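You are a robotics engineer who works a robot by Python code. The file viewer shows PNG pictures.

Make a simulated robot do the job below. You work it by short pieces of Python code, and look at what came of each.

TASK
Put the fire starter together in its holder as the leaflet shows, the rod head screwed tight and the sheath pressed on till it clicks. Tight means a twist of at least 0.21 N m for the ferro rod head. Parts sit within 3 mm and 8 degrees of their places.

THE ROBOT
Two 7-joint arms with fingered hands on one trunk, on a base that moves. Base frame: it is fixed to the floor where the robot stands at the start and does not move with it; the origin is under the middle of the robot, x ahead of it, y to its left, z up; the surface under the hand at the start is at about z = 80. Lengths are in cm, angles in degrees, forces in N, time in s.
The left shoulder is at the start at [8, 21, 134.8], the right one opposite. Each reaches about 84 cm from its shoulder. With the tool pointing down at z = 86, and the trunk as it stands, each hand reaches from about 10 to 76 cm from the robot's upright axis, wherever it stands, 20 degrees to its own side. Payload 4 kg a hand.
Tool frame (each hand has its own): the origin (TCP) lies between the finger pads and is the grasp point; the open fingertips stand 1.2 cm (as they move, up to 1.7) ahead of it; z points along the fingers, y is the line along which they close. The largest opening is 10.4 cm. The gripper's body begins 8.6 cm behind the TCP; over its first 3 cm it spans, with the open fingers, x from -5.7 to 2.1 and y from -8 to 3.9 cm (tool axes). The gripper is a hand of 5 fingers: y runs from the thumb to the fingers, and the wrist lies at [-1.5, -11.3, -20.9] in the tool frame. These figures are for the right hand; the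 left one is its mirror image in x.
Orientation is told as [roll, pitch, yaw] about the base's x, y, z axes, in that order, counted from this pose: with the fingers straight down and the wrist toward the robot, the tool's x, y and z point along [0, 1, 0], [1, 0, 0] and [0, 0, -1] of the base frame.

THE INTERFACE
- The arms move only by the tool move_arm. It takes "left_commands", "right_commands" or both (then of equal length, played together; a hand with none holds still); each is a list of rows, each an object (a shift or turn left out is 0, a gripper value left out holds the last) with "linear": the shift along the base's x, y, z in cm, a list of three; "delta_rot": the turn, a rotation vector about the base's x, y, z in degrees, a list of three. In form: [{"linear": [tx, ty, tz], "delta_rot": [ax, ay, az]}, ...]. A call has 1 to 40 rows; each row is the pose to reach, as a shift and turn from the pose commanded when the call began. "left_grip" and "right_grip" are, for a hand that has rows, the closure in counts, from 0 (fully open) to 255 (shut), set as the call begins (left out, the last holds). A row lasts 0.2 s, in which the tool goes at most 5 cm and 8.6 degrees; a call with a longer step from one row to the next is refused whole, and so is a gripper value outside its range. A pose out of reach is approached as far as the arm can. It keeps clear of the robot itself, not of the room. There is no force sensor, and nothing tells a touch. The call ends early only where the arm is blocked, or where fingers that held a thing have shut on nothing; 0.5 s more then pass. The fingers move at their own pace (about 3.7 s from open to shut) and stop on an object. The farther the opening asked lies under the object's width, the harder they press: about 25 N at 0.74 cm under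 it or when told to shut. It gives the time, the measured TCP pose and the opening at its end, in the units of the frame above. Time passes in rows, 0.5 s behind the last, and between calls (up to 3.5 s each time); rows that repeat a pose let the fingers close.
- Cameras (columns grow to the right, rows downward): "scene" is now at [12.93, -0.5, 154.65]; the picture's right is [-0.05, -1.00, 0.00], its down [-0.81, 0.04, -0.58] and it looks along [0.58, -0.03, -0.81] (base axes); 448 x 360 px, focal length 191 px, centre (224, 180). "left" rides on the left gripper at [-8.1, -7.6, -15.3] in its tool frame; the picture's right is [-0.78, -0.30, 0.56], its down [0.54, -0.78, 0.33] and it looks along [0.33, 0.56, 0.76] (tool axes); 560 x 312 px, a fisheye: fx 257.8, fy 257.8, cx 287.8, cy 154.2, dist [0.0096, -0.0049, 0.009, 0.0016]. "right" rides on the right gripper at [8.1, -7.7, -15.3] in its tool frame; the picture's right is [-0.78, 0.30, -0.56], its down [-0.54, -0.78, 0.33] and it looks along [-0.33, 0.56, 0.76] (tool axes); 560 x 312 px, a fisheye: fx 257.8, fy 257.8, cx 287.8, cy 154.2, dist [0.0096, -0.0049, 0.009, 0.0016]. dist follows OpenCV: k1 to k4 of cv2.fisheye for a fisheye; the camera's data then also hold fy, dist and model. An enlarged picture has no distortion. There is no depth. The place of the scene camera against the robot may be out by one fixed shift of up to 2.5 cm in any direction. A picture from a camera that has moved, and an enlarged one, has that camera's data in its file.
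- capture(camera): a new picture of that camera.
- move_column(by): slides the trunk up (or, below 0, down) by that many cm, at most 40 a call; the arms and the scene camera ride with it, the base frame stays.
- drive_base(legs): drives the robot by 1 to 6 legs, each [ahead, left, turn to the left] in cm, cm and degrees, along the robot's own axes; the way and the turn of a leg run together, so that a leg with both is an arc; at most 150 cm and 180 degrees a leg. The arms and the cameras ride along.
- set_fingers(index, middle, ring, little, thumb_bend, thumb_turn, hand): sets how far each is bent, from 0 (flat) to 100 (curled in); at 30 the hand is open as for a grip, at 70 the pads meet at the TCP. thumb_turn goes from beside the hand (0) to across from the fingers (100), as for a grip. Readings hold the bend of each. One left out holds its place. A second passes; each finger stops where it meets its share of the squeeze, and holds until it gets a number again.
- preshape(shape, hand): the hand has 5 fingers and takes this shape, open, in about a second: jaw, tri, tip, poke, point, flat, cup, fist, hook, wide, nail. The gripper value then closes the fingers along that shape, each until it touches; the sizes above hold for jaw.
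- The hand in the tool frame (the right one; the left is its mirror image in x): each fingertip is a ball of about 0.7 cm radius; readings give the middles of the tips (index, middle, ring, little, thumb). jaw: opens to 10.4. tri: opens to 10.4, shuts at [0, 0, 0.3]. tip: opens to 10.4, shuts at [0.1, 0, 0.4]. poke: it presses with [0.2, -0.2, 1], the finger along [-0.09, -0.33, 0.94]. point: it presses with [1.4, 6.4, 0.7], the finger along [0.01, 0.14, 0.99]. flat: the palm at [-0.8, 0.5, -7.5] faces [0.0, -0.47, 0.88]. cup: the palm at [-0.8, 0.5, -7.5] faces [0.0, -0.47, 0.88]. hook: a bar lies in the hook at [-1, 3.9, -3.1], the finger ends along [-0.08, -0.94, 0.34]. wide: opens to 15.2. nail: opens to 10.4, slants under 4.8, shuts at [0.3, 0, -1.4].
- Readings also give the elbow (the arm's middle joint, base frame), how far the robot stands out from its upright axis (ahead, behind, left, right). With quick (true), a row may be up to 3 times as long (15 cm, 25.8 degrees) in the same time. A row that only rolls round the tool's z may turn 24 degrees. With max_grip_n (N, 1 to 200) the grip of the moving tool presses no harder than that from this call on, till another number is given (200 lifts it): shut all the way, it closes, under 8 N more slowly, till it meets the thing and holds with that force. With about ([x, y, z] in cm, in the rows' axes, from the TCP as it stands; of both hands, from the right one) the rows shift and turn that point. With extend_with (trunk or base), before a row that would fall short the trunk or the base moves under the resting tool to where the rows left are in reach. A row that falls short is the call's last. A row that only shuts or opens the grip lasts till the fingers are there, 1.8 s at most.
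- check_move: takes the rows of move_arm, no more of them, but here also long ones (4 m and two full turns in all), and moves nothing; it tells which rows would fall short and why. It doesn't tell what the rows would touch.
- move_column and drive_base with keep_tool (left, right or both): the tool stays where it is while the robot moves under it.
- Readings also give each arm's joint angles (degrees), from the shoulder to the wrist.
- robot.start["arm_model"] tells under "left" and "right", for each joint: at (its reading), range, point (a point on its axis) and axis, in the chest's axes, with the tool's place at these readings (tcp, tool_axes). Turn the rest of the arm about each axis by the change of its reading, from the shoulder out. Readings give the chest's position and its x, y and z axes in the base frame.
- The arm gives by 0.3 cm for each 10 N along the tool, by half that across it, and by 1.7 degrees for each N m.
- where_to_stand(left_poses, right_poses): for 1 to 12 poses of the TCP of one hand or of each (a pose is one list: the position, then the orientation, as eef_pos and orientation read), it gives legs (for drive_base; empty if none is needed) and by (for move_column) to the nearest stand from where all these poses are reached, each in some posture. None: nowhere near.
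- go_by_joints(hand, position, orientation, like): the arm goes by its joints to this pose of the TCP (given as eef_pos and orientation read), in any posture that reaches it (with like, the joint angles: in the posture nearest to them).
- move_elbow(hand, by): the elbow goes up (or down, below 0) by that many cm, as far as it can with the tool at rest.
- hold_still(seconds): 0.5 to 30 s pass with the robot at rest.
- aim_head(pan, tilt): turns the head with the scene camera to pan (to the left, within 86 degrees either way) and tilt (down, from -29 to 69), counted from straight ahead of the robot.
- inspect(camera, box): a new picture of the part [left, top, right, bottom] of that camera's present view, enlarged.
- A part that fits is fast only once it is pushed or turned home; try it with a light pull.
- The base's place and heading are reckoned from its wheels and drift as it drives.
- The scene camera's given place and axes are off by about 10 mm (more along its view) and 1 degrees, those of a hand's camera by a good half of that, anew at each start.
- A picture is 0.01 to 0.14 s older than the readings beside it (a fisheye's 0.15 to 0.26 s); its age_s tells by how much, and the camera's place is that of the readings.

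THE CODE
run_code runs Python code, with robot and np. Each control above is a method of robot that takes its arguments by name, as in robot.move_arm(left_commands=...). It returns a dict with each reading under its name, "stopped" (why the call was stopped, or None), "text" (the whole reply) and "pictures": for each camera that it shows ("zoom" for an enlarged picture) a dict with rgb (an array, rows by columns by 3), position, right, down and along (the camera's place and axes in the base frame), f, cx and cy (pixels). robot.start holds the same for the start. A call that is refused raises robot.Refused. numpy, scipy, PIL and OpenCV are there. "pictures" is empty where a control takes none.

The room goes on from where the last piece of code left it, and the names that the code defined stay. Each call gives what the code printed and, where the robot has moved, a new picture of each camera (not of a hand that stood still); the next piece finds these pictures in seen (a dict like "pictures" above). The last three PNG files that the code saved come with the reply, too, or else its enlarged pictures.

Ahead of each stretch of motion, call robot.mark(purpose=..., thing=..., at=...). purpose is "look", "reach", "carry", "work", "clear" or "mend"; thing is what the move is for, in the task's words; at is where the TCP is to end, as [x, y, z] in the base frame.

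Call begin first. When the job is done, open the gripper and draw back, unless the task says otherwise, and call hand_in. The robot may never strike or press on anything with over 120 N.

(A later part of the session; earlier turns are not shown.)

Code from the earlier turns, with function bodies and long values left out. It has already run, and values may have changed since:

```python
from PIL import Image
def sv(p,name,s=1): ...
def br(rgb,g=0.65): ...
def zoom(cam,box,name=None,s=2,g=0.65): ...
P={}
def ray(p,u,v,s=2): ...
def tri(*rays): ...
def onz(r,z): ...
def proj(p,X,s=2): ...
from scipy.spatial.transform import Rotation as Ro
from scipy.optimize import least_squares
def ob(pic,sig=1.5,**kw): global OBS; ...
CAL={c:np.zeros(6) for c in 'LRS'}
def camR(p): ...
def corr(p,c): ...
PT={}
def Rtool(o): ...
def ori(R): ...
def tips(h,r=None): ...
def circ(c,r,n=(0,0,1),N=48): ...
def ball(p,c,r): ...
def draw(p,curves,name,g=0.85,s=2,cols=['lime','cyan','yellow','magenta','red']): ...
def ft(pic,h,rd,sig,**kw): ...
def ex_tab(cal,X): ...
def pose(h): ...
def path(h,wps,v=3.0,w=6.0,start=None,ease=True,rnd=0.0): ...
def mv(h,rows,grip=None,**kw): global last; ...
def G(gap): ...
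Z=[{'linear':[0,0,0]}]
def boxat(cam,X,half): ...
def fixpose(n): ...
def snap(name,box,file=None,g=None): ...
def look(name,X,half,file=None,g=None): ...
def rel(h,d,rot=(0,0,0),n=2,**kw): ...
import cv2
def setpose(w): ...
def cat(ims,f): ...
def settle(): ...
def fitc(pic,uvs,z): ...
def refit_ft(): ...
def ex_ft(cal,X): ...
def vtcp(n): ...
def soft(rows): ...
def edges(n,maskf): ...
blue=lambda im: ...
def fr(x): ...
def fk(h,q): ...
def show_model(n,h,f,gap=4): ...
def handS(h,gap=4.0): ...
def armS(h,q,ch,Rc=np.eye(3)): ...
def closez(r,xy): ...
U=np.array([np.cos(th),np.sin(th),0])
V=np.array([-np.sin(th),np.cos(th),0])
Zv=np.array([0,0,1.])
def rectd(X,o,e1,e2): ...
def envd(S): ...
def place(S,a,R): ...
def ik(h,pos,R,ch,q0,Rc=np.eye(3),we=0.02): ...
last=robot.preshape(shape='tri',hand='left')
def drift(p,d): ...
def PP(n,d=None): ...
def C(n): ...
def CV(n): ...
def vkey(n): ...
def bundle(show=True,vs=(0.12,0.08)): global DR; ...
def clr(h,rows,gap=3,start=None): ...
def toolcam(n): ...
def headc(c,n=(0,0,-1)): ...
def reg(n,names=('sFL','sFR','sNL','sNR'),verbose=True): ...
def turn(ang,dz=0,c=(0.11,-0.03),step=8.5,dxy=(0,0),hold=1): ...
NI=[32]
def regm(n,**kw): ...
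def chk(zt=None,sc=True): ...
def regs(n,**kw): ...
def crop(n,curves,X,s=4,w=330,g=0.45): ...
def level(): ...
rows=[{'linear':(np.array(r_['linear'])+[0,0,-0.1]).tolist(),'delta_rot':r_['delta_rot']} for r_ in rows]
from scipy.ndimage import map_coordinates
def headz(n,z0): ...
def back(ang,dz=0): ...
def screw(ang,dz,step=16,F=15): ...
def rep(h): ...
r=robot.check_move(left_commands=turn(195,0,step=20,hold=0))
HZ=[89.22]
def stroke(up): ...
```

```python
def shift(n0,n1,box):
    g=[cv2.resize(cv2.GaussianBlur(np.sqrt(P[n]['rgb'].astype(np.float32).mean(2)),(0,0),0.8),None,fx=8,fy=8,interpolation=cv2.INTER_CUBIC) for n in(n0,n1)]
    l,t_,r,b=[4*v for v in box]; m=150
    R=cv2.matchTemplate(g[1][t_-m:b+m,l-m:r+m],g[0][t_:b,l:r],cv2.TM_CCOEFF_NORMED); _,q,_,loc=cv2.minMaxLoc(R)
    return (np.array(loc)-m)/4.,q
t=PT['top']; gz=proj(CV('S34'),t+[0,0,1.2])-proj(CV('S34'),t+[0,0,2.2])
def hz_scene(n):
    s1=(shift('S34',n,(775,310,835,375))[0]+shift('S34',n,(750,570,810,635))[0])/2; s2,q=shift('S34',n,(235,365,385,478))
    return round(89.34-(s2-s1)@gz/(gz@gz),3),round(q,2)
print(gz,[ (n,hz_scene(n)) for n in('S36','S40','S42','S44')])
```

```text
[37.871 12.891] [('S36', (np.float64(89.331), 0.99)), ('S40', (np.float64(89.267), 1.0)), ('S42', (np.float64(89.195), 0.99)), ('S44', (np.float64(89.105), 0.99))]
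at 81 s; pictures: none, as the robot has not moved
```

```python
HZ=[89.105]
def stroke(up,ang=195):
    back(ang,up)
    if last['stopped']: return False
    screw(ang,-0.08,step=16)
    chk(HZ[-1]-0.075); z,q=hz_scene('S%d'%(NI[0]-2)); HZ.append(z); print('HEAD',z,q,headz('L%d'%(NI[0]-1),HZ[-1]))
    return not last['stopped'] and HZ[-2]-z>0.045 and abs(last['left_orientation'][2]+45.1)<0.35
for up in (0.04,0.0,0.0,0.0):
    if not stroke(up): break
```

```text
t 82.7 stop None [50.67, 9.78, 88.64] [-0.3, 0.2, -45.1] gap 4.5 tips [[-0.79, 2.9, 0.38], [0.92, 2.82, 0.38], [0.02, -2.99, 0.34]] q [39.6, 23.8, 38.2, 72.9, 18.6, -109.8, -114.6]
t 85.5 stop None [50.65, 9.97, 88.59] [-0.1, 0.2, 150.2] gap 4.5 tips [[-0.79, 2.9, 0.38], [0.92, 2.82, 0.38], [0.02, -2.99, 0.34]] q [17.6, 18.2, 18.0, 76.5, -40.3, -107.6, 108.1]
t 87.2 stop None [50.74, 9.91, 88.62] [0.2, 0.3, 149.8] gap 2.48 tips [[-0.89, 1.79, 0.43], [0.85, 1.77, 0.42], [-0.08, -1.96, 0.31]] q [17.7, 18.4, 17.9, 76.4, -40.4, -107.6, 107.8]
t 90.5 stop None [50.67, 9.62, 88.63] [0.2, 0.2, -45.2] gap 2.29 tips [[-1.0, 1.67, 0.35], [0.85, 1.77, 0.42], [-0.08, -1.96, 0.31]] q [40.8, 22.8, 36.0, 73.4, 20.2, -109.3, -114.2]
L46 4 screws, res 1.4 TCP [50.7   9.64 88.49] [ -0.1  -0.  -44.6] neck in tool [ 0.09 -0.11  0.7 ]
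L47 drawn head top z 89.03
HEAD 89.042 0.99 (np.float64(89.167), 92)
t 92.0 stop None [50.64, 9.8, 88.6] [0.0, 0.2, -45.2] gap 4.34 tips [[-0.91, 2.87, 0.41], [0.9, 2.97, 0.34], [-0.04, -2.94, 0.26]] q [41.0, 23.1, 35.9, 73.1, 20.0, -109.4, -114.1]
t 94.8 stop None [50.85, 9.89, 88.57] [-0.1, 0.2, 149.8] gap 4.35 tips [[-0.91, 2.87, 0.41], [0.9, 2.97, 0.34], [-0.04, -2.94, 0.26]] q [16.8, 18.3, 19.0, 76.4, -40.7, -107.2, 107.9]
t 96.5 stop None [50.86, 9.91, 88.59] [0.0, 0.1, 149.8] gap 2.3 tips [[-0.92, 1.74, 0.38], [0.91, 1.89, 0.28], [0.0, -2.03, 0.33]] q [16.8, 18.4, 19.0, 76.3, -40.8, -107.2, 107.8]
t 99.9 stop None [50.65, 9.68, 88.38] [0.0, 0.0, -45.3] gap 2.17 tips [[-0.92, 1.74, 0.38], [0.94, 1.92, 0.43], [0.0, -2.03, 0.33]] q [40.5, 23.2, 36.7, 73.0, 19.6, -109.5, -114.3]
L48 4 screws, res 1.6 TCP [50.66  9.66 88.37] [ -0.1  -0.  -45.2] neck in tool [ 0.11 -0.07  0.58]
L49 drawn head top z 88.97
HEAD 88.965 0.99 (np.float64(88.945), 89)
t 101.5 stop None [50.67, 9.65, 88.4] [-0.2, 0.1, -45.1] gap 4.32 tips [[-0.83, 2.78, 0.32], [0.95, 2.86, 0.4], [-0.01, -3.04, 0.28]] q [40.5, 23.2, 36.7, 73.0, 19.6, -109.6, -114.2]
t 104.2 stop None [50.8, 10.0, 88.48] [-0.3, 0.1, 150.1] gap 4.33 tips [[-0.83, 2.78, 0.32], [0.95, 2.86, 0.4], [-0.01, -3.04, 0.28]] q [16.2, 18.2, 19.7, 76.4, -41.1, -107.1, 108.1]
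t 105.9 stop None [50.89, 9.76, 88.5] [-0.1, 0.1, 149.8] gap 2.34 tips [[-0.99, 1.81, 0.32], [0.88, 1.9, 0.35], [-0.02, -2.03, 0.3]] q [16.2, 18.3, 19.7, 76.4, -41.0, -107.0, 107.9]
t 109.1 stop None [50.5, 9.84, 88.39] [0.3, 0.1, -44.9] gap 2.33 tips [[-0.81, 1.77, 0.28], [1.0, 1.8, 0.34], [0.01, -1.9, 0.29]] q [39.9, 23.1, 37.7, 73.2, 19.4, -109.3, -114.7]
L50 3 screws, res 6.0 TCP [50.6   9.94 88.35] [ -1.   -1.2 -42.1] neck in tool [-0.05  0.17  0.56]
L51 drawn head top z 88.89
HEAD 88.885 0.99 (np.float64(89.13), 50)
t 110.6 stop None [50.51, 9.82, 88.42] [-0.1, 0.4, -45.2] gap 4.34 tips [[-0.77, 2.87, 0.45], [0.96, 2.92, 0.39], [0.0, -2.96, 0.32]] q [39.9, 23.2, 37.5, 73.1, 19.0, -109.4, -114.5]
t 113.3 stop None [50.72, 9.97, 88.5] [-0.3, 0.1, 149.9] gap 4.33 tips [[-0.77, 2.87, 0.45], [0.96, 2.92, 0.39], [0.0, -2.96, 0.32]] q [18.2, 17.9, 17.1, 76.3, -40.0, -107.2, 108.6]
t 115.2 stop None [50.73, 9.93, 88.5] [0.0, 0.2, 149.6] gap 2.15 tips [[-0.84, 1.67, 0.36], [0.85, 1.86, 0.36], [-0.18, -2.05, 0.31]] q [18.2, 18.0, 17.1, 76.1, -39.9, -107.2, 108.3]
t 118.5 stop None [50.77, 9.82, 88.25] [-0.2, -0.1, -44.9] gap 2.17 tips [[-0.84, 1.67, 0.36], [0.87, 1.72, 0.32], [-0.57, -1.89, 0.3]] q [41.4, 23.0, 35.6, 72.6, 20.4, -109.1, -114.1]
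L52 4 screws, res 1.3 TCP [50.8   9.74 88.24] [ -0.4  -0.3 -44.5] neck in tool [-0.05 -0.11  0.45]
L53 drawn head top z 88.81
HEAD 88.812 0.99 (np.float64(88.917), 86)
at 119 s; pictures: scene, b.png, a.png, c.png
```

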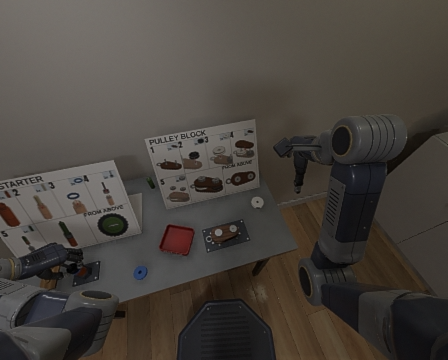

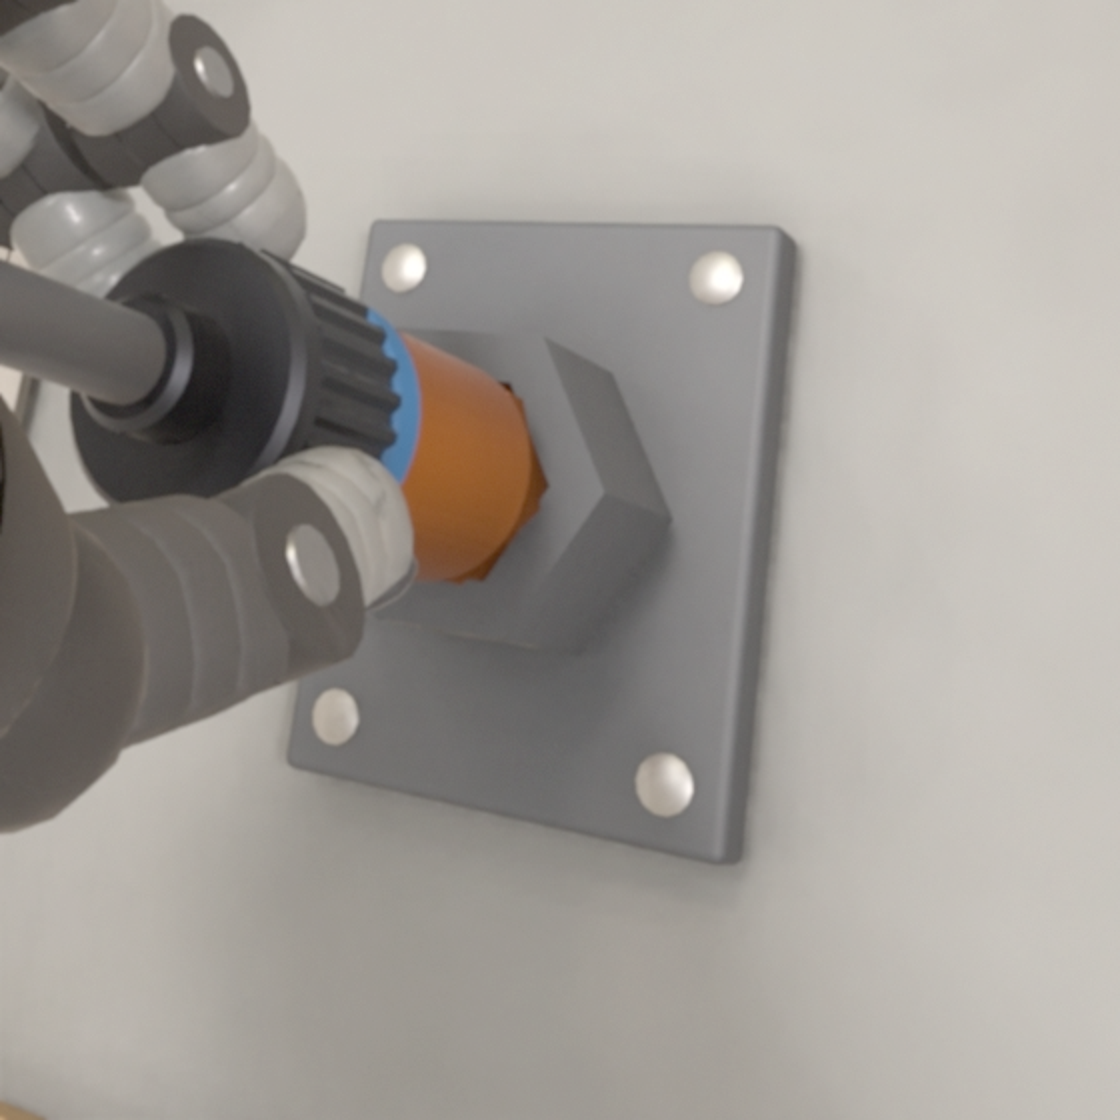

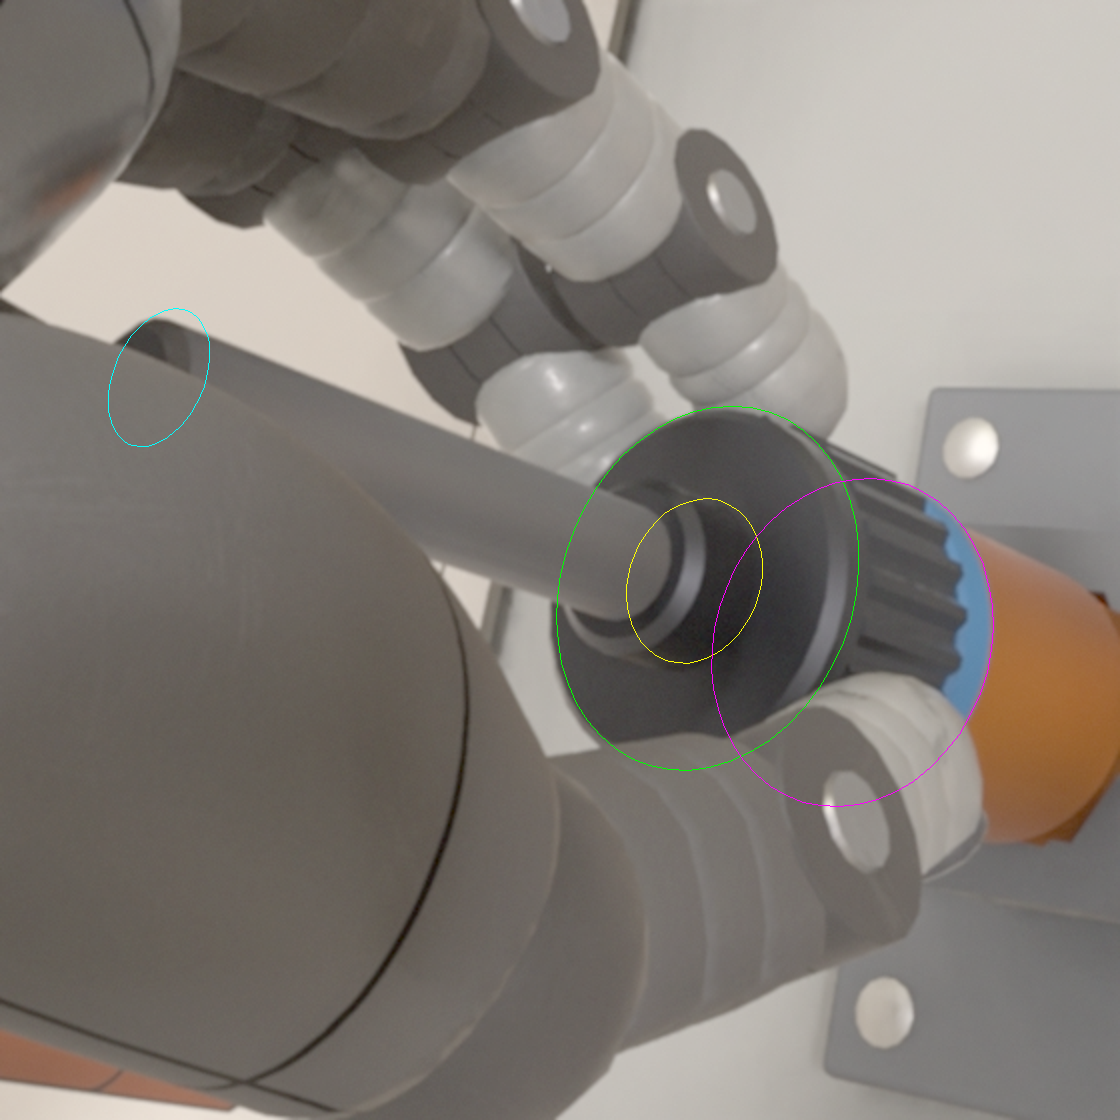

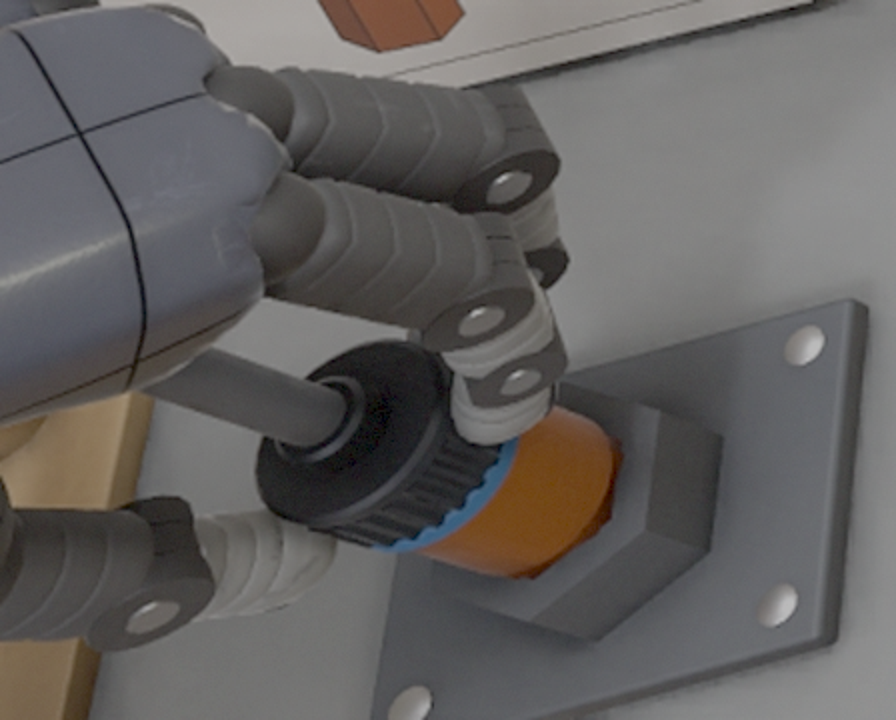

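```python
last=robot.hold_still(seconds=0.5); rep('left')
BOX=[[290,160,380,260],[345,20,420,90],[270,0,370,50],[70,20,170,110],[180,30,290,110],[240,262,340,312]]
def grab(boxes=None): return [corr(zoom('left',b),CAL['L']) for b in (boxes or BOX)]
n1=np.cross(V,PT['b1TR']-PT['b1BR']); n1/=np.linalg.norm(n1)
def hit(r):
    o,d=r; s=(80.5-o[2])/d[2] if d[2]<0 else 200; s1=((PT['b1BR']-o)@n1)/(d@n1); X=o+s1*d
    if 0<s1<s and 0<(X-PT['b1BR'])@V<42 and X[2]<106.5: s=s1
    return o+s*d
def relmot(A,B,Rt,a):
    """rigid motion of the hand between two sets of enlargements"""
    D=[]
    for p,q in zip(A,B):
        g0,g1=[cv2.GaussianBlur(cv2.cvtColor(x['rgb'],cv2.COLOR_RGB2GRAY),(0,0),1.5) for x in(p,q)]
        g1=np.clip(g1*(g0.mean()/g1.mean()),0,255).astype(np.uint8)
        f=cv2.goodFeaturesToTrack(g0,25,0.08,20,blockSize=11)
        if f is None: continue
        f1,st,_=cv2.calcOpticalFlowPyrLK(g0,g1,f,None,winSize=(41,41),maxLevel=2)
        for u,v,s_ in zip(f[:,0],f1[:,0],st[:,0]):
            if s_ and min(u)>22 and max(u)<538 and np.linalg.norm(u-v)<20:
                X=hit(ray(p,u[0],u[1],1))
                if np.linalg.norm(np.cross(a-p['position'],(X-p['position'])/np.linalg.norm(X-p['position'])))>3.3: D.append((p,X,v))
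    def f(x):
        R=Ro.from_rotvec(np.radians(x[:3])).as_matrix()
        return np.concatenate([proj(p,R.T@(X-a-x[3:])+a,1)-v for p,X,v in D])
    s=least_squares(f,np.zeros(6),loss='soft_l1',f_scale=0.3); s=least_squares(f,s.x,loss='cauchy',f_scale=0.3)
    print('rot',s.x[:3].round(3),'shift',s.x[3:].round(3),'in tool',(Rt.T@s.x[3:]).round(3),'n',len(D),'med',np.median(np.abs(s.fun)).round(2)); return s.x
A=grab(); snap('L60',[250,150,340,240],'a.png',g=0.5)
mv('left',Z*2,grip=G(4.4))
B=grab(); snap('L61',[250,150,340,240],'b.png',g=0.5)
a,Rt=pose('left'); relmot(A,B,Rt,a)
```

```text
t 119.0 stop None [50.76, 9.84, 88.23] [-0.1, -0.1, -45.0] gap 2.19 tips [[-0.84, 1.67, 0.36], [0.87, 1.72, 0.32], [-0.07, -1.96, 0.31]] q [41.4, 23.0, 35.6, 72.6, 20.3, -109.0, -114.0]
t 120.7 stop None [50.74, 9.7, 88.36] [-0.2, -0.1, -45.3] gap 4.28 tips [[-0.79, 2.86, 0.41], [0.92, 2.92, 0.41], [0.07, -3.06, 0.29]] q [41.5, 23.1, 35.5, 72.4, 20.2, -109.2, -114.3]
rot [-0.024  0.038 -0.42 ] shift [-0.074 -0.016  0.02 ] in tool [-0.064 -0.041 -0.02 ] n 61 med 0.05
at 121 s; pictures: scene, left, a.png, b.png
```

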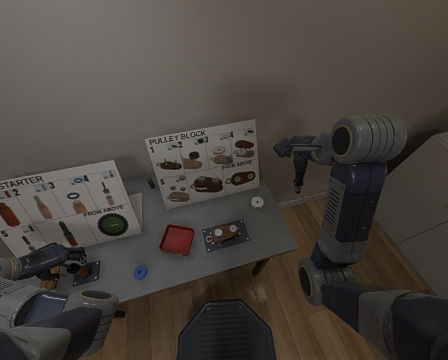

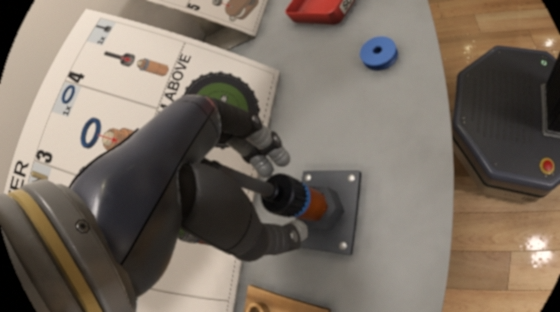

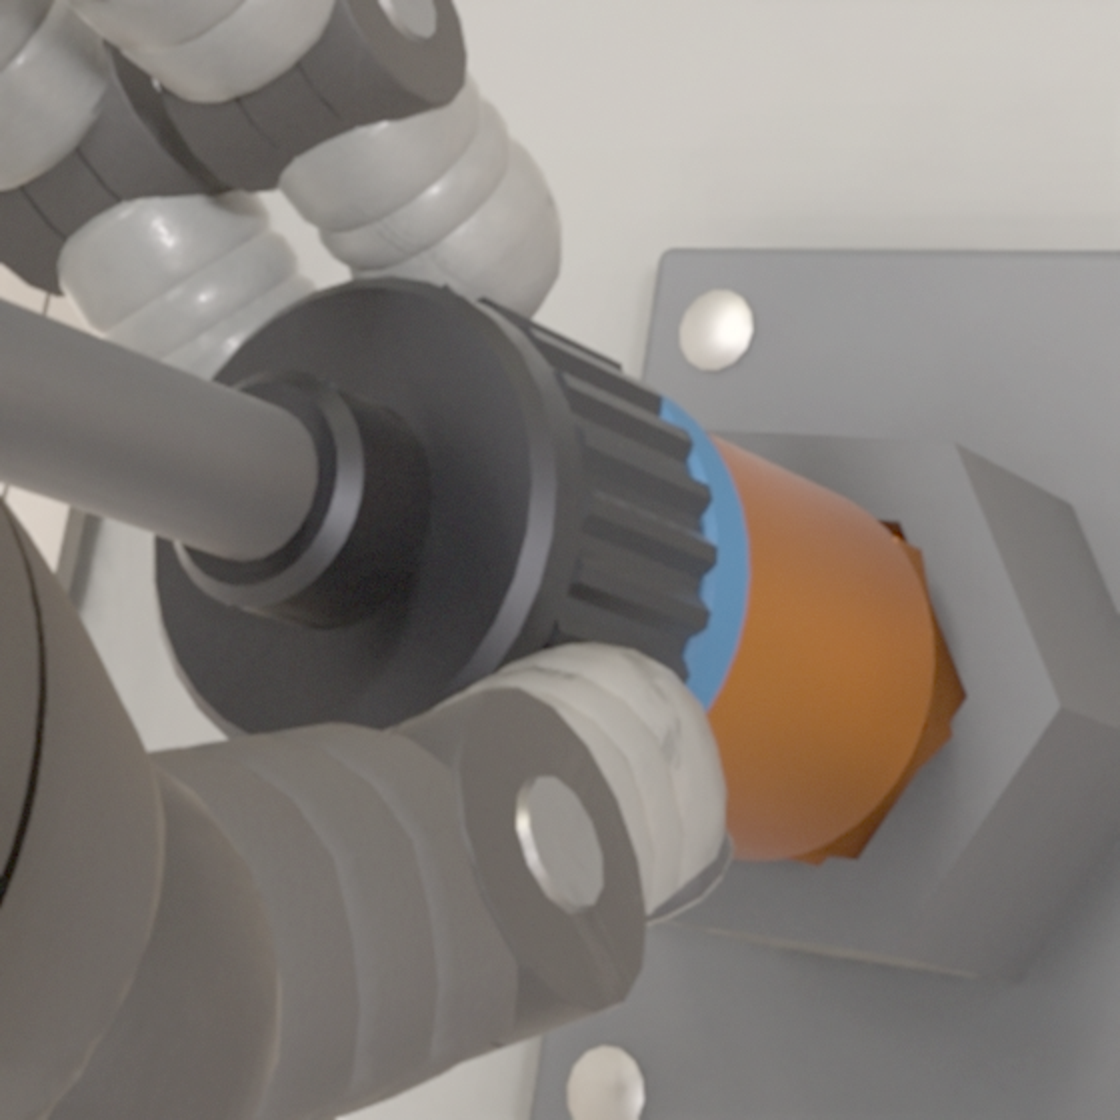

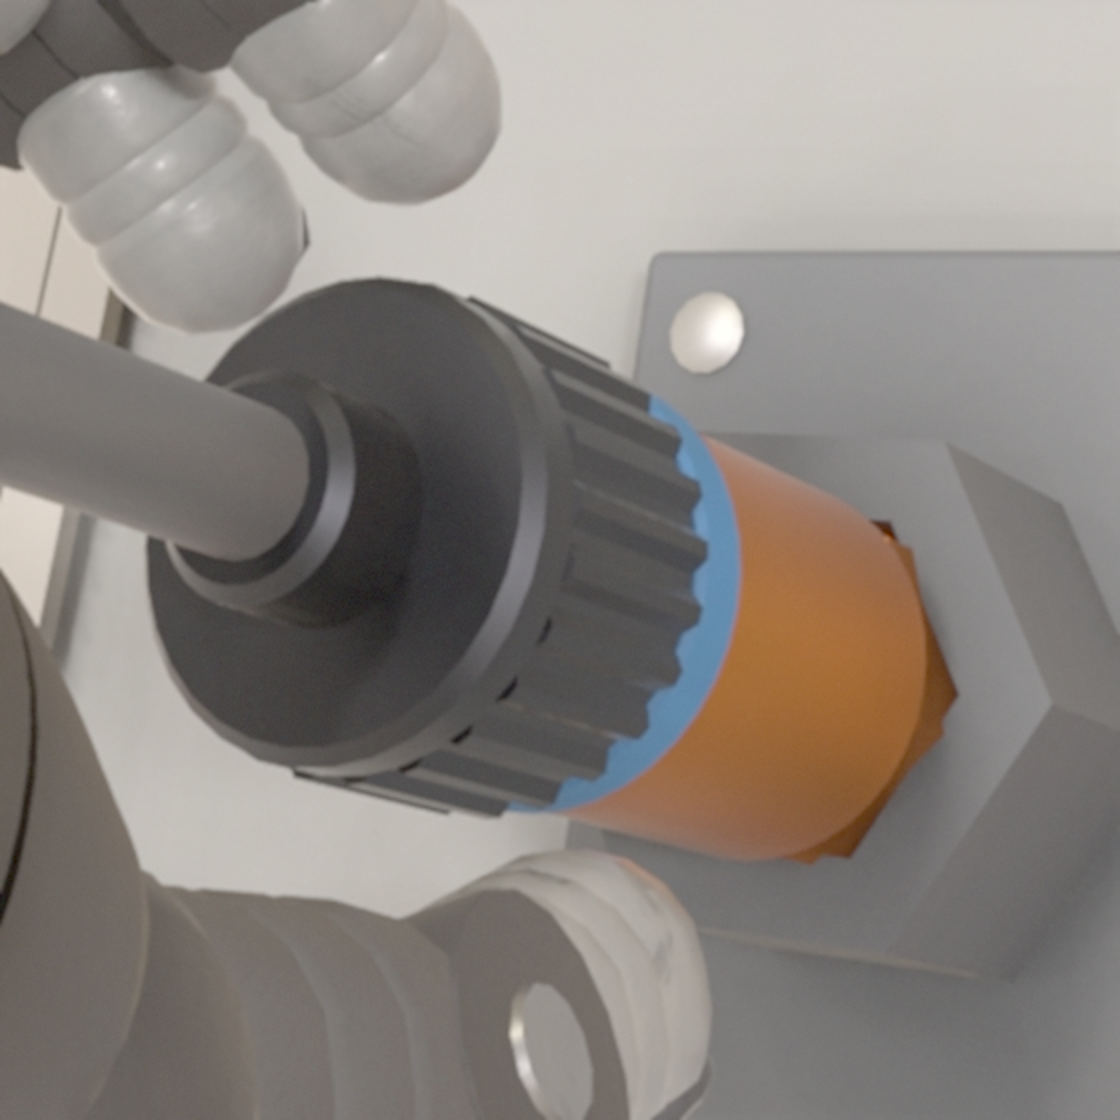

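```python
mv('left',turn(110,-0.05,c=(0.12,-0.03),step=18,hold=1))
def ribs(n,zt=-0.55):
    """phase of the ribs round the head, in the tool frame (deg, period 15)"""
    p=toolcam(n); im=P[n]['rgb'].astype(np.float32); bl=(im[...,2]-im[...,0])/(im.sum(2)+10)
    an=np.radians(np.linspace(150,235,171)); zs=np.linspace(0.8,2.2,141)
    X=np.stack([0.05+1.53*np.cos(an)[:,None]+0*zs,-0.05+1.53*np.sin(an)[:,None]+0*zs,0*an[:,None]+zs],-1)
    uv=proj(p,X.reshape(-1,3),1); return np.stack([map_coordinates(im[...,k],uv.T[::-1],order=1).reshape(171,141) for k in range(3)],-1)
TI=[]
def tshot():
    n='L%d'%(70+len(TI)); snap(n,[250,150,340,240]); TI.append(n)
    cat([Image.fromarray(br(P[k]['rgb'],0.5)).crop((130,100,480,480)) for k in TI[-5:]],'a.png')
mv('left',Z,grip=255,max_grip_n=22); tshot()
for i in range(2):
    mv('left',turn(-10,-0.004,c=(0.12,-0.03),step=5,hold=1)); tshot()
```

```text
t 122.8 stop None [50.86, 9.73, 88.23] [0.0, -0.1, 64.6] gap 4.28 tips [[-0.79, 2.86, 0.41], [0.92, 2.92, 0.41], [0.07, -3.06, 0.29]] q [19.3, -9.6, 21.5, 102.2, -13.0, -59.7, 28.2]
t 124.3 stop None [50.86, 9.74, 88.19] [0.1, 0.0, 64.6] gap 2.29 tips [[-0.78, 1.75, 0.43], [0.85, 1.81, 0.35], [-0.18, -2.08, 0.28]] q [19.3, -9.6, 21.6, 102.1, -12.9, -59.7, 28.0]
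t 125.5 stop None [50.82, 9.74, 88.19] [0.0, 0.1, 55.0] gap 2.03 tips [[-0.95, 1.55, 0.4], [1.0, 1.55, 0.44], [-0.18, -2.04, 0.23]] q [19.5, -10.3, 25.4, 102.4, -2.9, -56.7, 12.5]
t 126.6 stop None [50.72, 9.85, 88.27] [0.1, 0.4, 45.4] gap 1.97 tips [[-0.97, 1.74, 0.4], [1.0, 1.55, 0.44], [-0.27, -2.04, 0.3]] q [19.4, -9.9, 29.6, 101.9, 7.0, -56.5, -3.7]
at 127 s; pictures: scene, left, a.png
```

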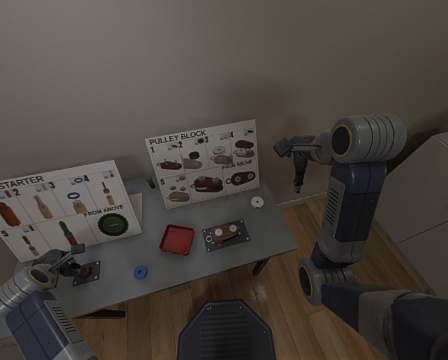

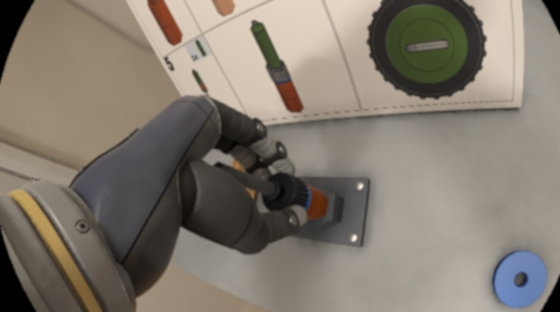

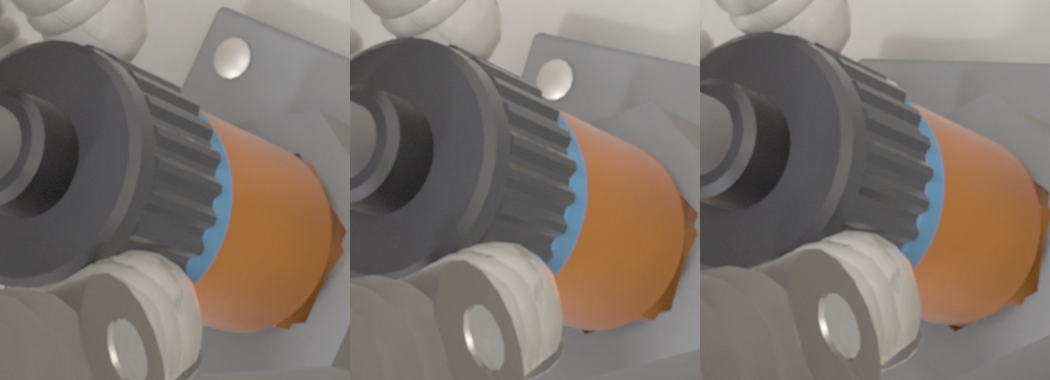

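```python
last=robot.hold_still(seconds=0.5); rep('left')
BOX2=[[300,160,390,260],[470,235,550,310],[370,0,490,110],[230,10,330,120],[150,0,240,90],[460,60,535,130]]
A=grab(BOX2); tshot()
robot.mark(purpose='clear',thing='ferro rod head',at=[50.8,9.8,98])
mv('left',Z*2,grip=G(4.0))
B=grab(BOX2); tshot()
a,Rt=pose('left'); relmot(A,B,Rt,a)
snap('L80',[255,140,395,280],'b.png',g=0.6); reg('L80')
snap('S80',[100,130,200,210],'c.png')
```

```text
t 127.1 stop None [50.72, 9.84, 88.27] [0.1, 0.3, 45.6] gap 1.95 tips [[-0.97, 1.74, 0.4], [1.0, 1.55, 0.44], [-0.27, -2.04, 0.3]] q [19.4, -9.9, 29.5, 101.9, 7.0, -56.5, -3.6]
t 128.8 stop None [50.83, 9.74, 88.33] [0.0, 0.2, 44.8] gap 3.9 tips [[-0.76, 2.69, 0.43], [0.87, 2.73, 0.37], [-0.16, -2.85, 0.34]] q [19.4, -9.9, 29.7, 102.1, 7.5, -56.7, -4.4]
rot [ 0.035 -0.368 -0.796] shift [ 0.096 -0.116  0.019] in tool [-0.15  -0.014 -0.019] n 56 med 0.27
L80 2 screws, res 0.7 TCP [50.89  9.79 88.18] [-0.   0.2 44.8] neck in tool [ 0.13 -0.15  0.39]
at 129 s; pictures: scene, left, a.png, b.png, c.png
```

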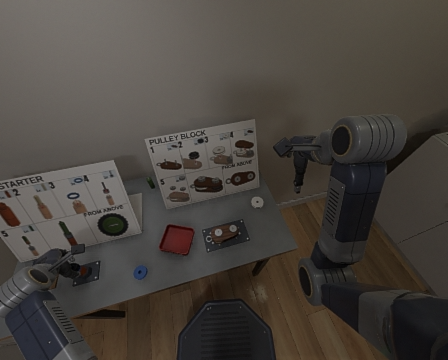

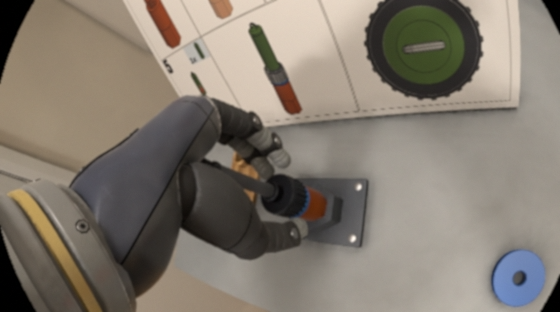

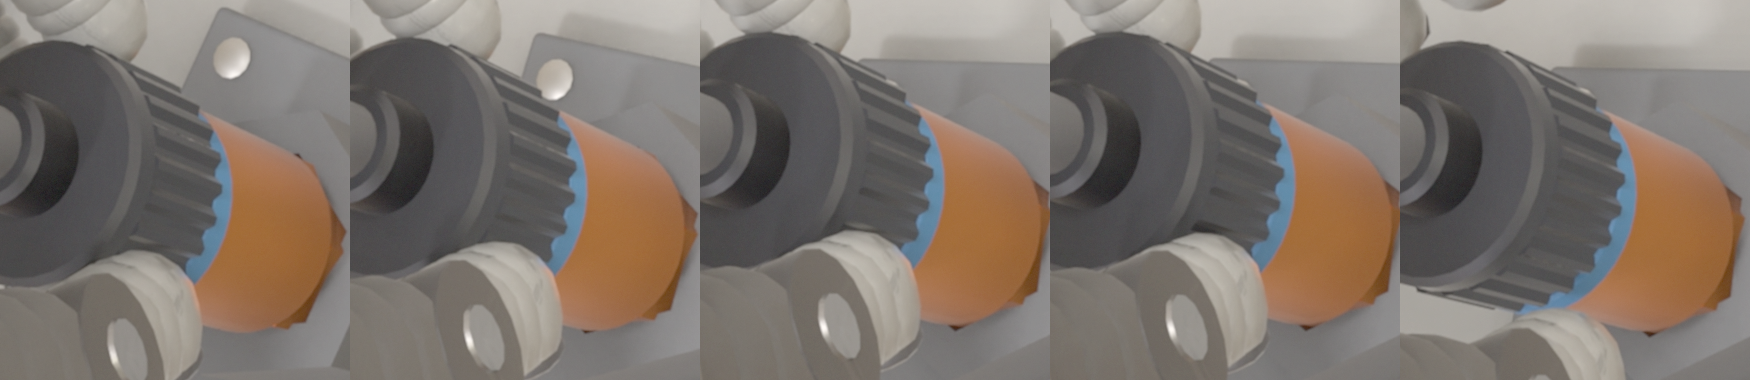

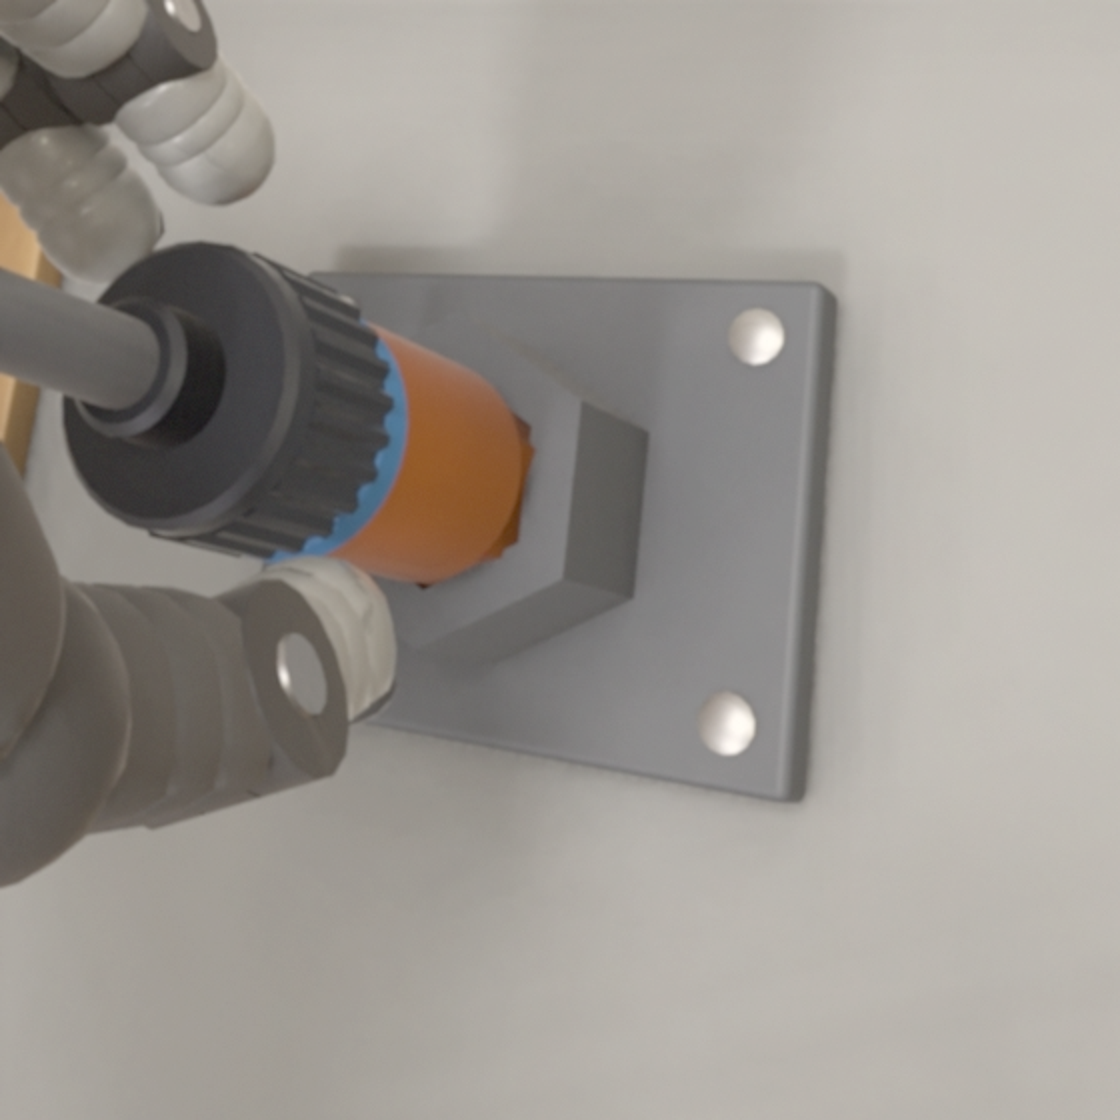

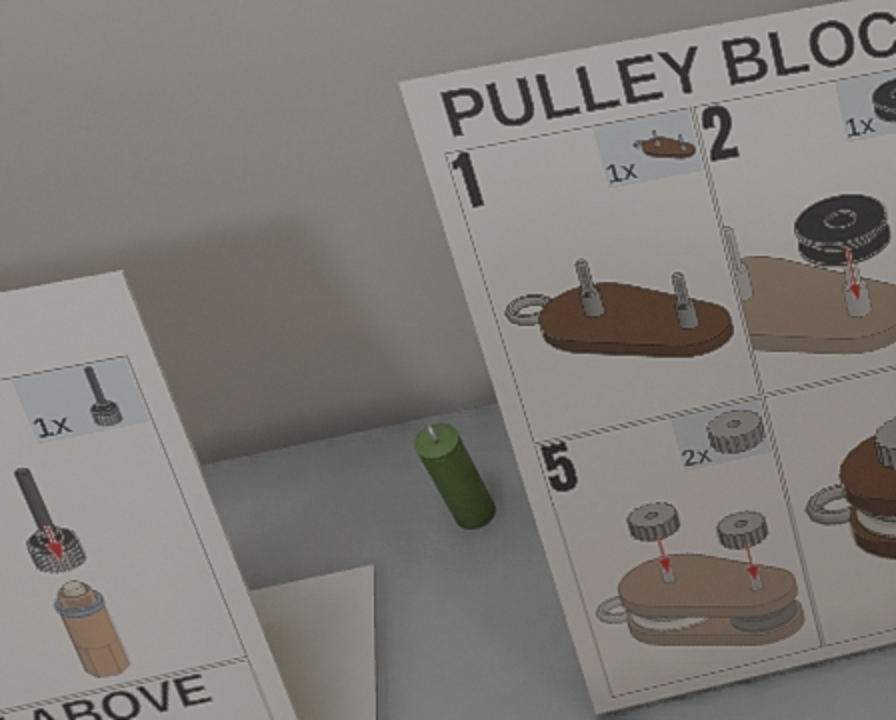

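```python
ob('S80',1.5,b1TR=(122,270),b2TL=(398,82),shtop=(437,440),b2BL=(595,715))
setpose(0.5); bundle(show=['top','shtop','b1TR','b1BR','b2TL','b2BL'])
for k in('b1BR','b1TR','b2BL','b2TL','shtop'): print(k,round(PT[k]@U,2),round(PT[k]@V,2))
print('b1 base back',onz(ray(CV('S80'),374,566),80.3))
SH=np.r_[PT['shtop'][:2],85.4]; S=handS('left',3.8)
for pitch in(0,-5):
  for roll in(-3,0,3):
    print(pitch,roll,[(y,envd(place(S,SH,Rtool([roll,pitch,y]))).min(1)[:3].round(1).tolist()) for y in(16,20,24,28,32)])
print()
for du in range(0,-26,-2):
    out=[]
    for z in(86.5,89.3,93):
        best=max((envd(place(S,SH+du*U+dv*V+(z-85.4)*Zv,Rtool([0,0,y])))[:3].min().round(2),dv,y) for dv in np.arange(-4,1.1,.25) for y in range(4,40,4)); out.append([float(b) for b in best])
    print(du,out)
```

```text
drift [ 0.123 -0.47   0.058]
L [-0.43  0.53  0.04  0.17  0.55  0.08] +- [0.12 0.14 0.12 0.05 0.05 0.09]
R [ 0.14 -0.54 -0.22 -0.37  0.07  0.45] +- [0.16 0.12 0.11 0.08 0.09 0.11]
S [ 0.65  0.06  0.14 -0.77 -0.83  2.77] +- [0.16 0.14 0.13 0.18 0.21 0.14]
b1BR [64.19 -6.42 80.5 ] [0.1  0.08 0.15]
b1TR [ 79.04  -3.29 106.49] [0.16 0.11 0.14]
b2BL [ 73.93 -14.74  80.52] [0.11 0.08 0.15]
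b2TL [ 88.53 -11.44 106.58] [0.18 0.11 0.15]
shtop [86.17 -6.97 86.22] [0.19 0.11 0.21]
top [50.69  9.78 87.79] [0.09 0.09 0.11]
cost 58.89335694141151 333
b1BR 61.35 -19.95
b1TR 76.52 -20.06
b2BL 69.1 -30.16
b2TL 84.06 -30.04
shtop 82.71 -25.17
b1 base back [82.95 -2.58 80.3 ]
0 -3 [(16, [-0.1, 2.7, 2.3]), (20, [0.4, 2.4, 2.2]), (24, [1.0, 2.0, 2.2]), (28, [1.5, 1.7, 2.3]), (32, [2.1, 1.2, 2.3])]
0 0 [(16, [0.7, 2.1, 2.2]), (20, [1.3, 1.7, 2.2]), (24, [1.8, 1.4, 2.2]), (28, [2.3, 1.0, 2.2]), (32, [2.9, 0.7, 2.2])]
0 3 [(16, [1.6, 1.5, 2.2]), (20, [2.1, 1.1, 2.2]), (24, [2.6, 0.7, 2.2]), (28, [3.2, 0.4, 2.1]), (32, [3.5, 0.1, 2.2])]
-5 -3 [(16, [-0.1, 2.6, 2.6]), (20, [0.5, 2.3, 2.6]), (24, [1.2, 2.0, 2.6]), (28, [1.8, 1.6, 2.6]), (32, [2.4, 1.2, 2.6])]
-5 0 [(16, [0.7, 2.0, 2.6]), (20, [1.4, 1.7, 2.6]), (24, [2.0, 1.5, 2.5]), (28, [2.6, 1.1, 2.5]), (32, [2.8, 0.6, 2.5])]
-5 3 [(16, [1.6, 1.4, 2.6]), (20, [2.2, 1.2, 2.5]), (24, [2.8, 0.8, 2.5]), (28, [3.0, 0.4, 2.5]), (32, [3.3, 0.0, 2.5])]

0 [[1.71, 0.5, 28.0], [1.45, 0.25, 32.0], [1.36, -0.5, 32.0]]
-2 [[1.41, -0.25, 28.0], [1.38, -0.5, 32.0], [1.35, -1.0, 32.0]]
-4 [[1.47, -0.25, 36.0], [1.32, -1.25, 28.0], [1.43, -1.5, 32.0]]
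-6 [[1.42, -0.75, 36.0], [1.49, -1.5, 32.0], [1.53, -2.0, 28.0]]
-8 [[1.41, -1.5, 32.0], [1.6, -2.0, 28.0], [1.68, -2.75, 36.0]]
-10 [[1.68, -2.25, 32.0], [1.7, -2.75, 36.0], [1.5, -2.75, 36.0]]
-12 [[1.62, -2.75, 36.0], [1.5, -2.75, 36.0], [1.99, -3.25, 32.0]]
-14 [[1.56, -2.75, 36.0], [1.95, -3.0, 28.0], [3.41, -3.75, 4.0]]
-16 [[2.17, -3.5, 36.0], [3.33, -3.75, 4.0], [3.8, -4.0, 4.0]]
-18 [[3.64, -4.0, 4.0], [3.79, -4.0, 4.0], [5.04, -4.0, 36.0]]
-20 [[3.93, -4.0, 36.0], [4.94, -4.0, 36.0], [6.47, -4.0, 36.0]]
-22 [[5.19, -4.0, 36.0], [6.36, -4.0, 36.0], [7.69, -4.0, 32.0]]
-24 [[6.63, -4.0, 36.0], [7.62, -4.0, 32.0], [8.89, -4.0, 28.0]]
at 129 s; pictures: none, as the robot has not moved
```

```python
a,R=pose('left')
rows=soft(path('left',[([a[0],a[1],97.3],None),([63,-9.5,95],[0,0,30])],v=3,rnd=0.55))
print(clr('left',rows,4).min(0)); print([np.round(r_['linear'],1).tolist() for r_ in rows[:6]])
robot.mark(purpose='reach',thing='sheath',at=[86.15,-7.0,85.5])
mv('left',rows+[rows[-1]])
look('L81',PT['shtop']-[0,0,3],40,'a.png'); snap('L82',[150,0,400,200],'b.png'); snap('S81',[52,244,102,284],'c.png',g=0.5)
```

```text
[ 5.921 14.01  25.336  8.136]
[[0.0, 0.0, 1.0], [0.0, 0.0, 2.9], [0.0, 0.0, 5.8], [0.2, -0.3, 8.3], [1.4, -2.2, 8.7], [2.9, -4.6, 8.4]]
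t 132.2 stop None [62.88, -9.59, 94.96] [-0.1, 0.4, 30.0] gap 3.9 tips [[-0.76, 2.69, 0.43], [0.87, 2.73, 0.37], [-0.16, -2.85, 0.34]] q [-0.1, -3.1, 5.3, 110.6, -14.7, -73.9, 24.6]
at 132 s; pictures: scene, left, a.png, b.png, c.png
```

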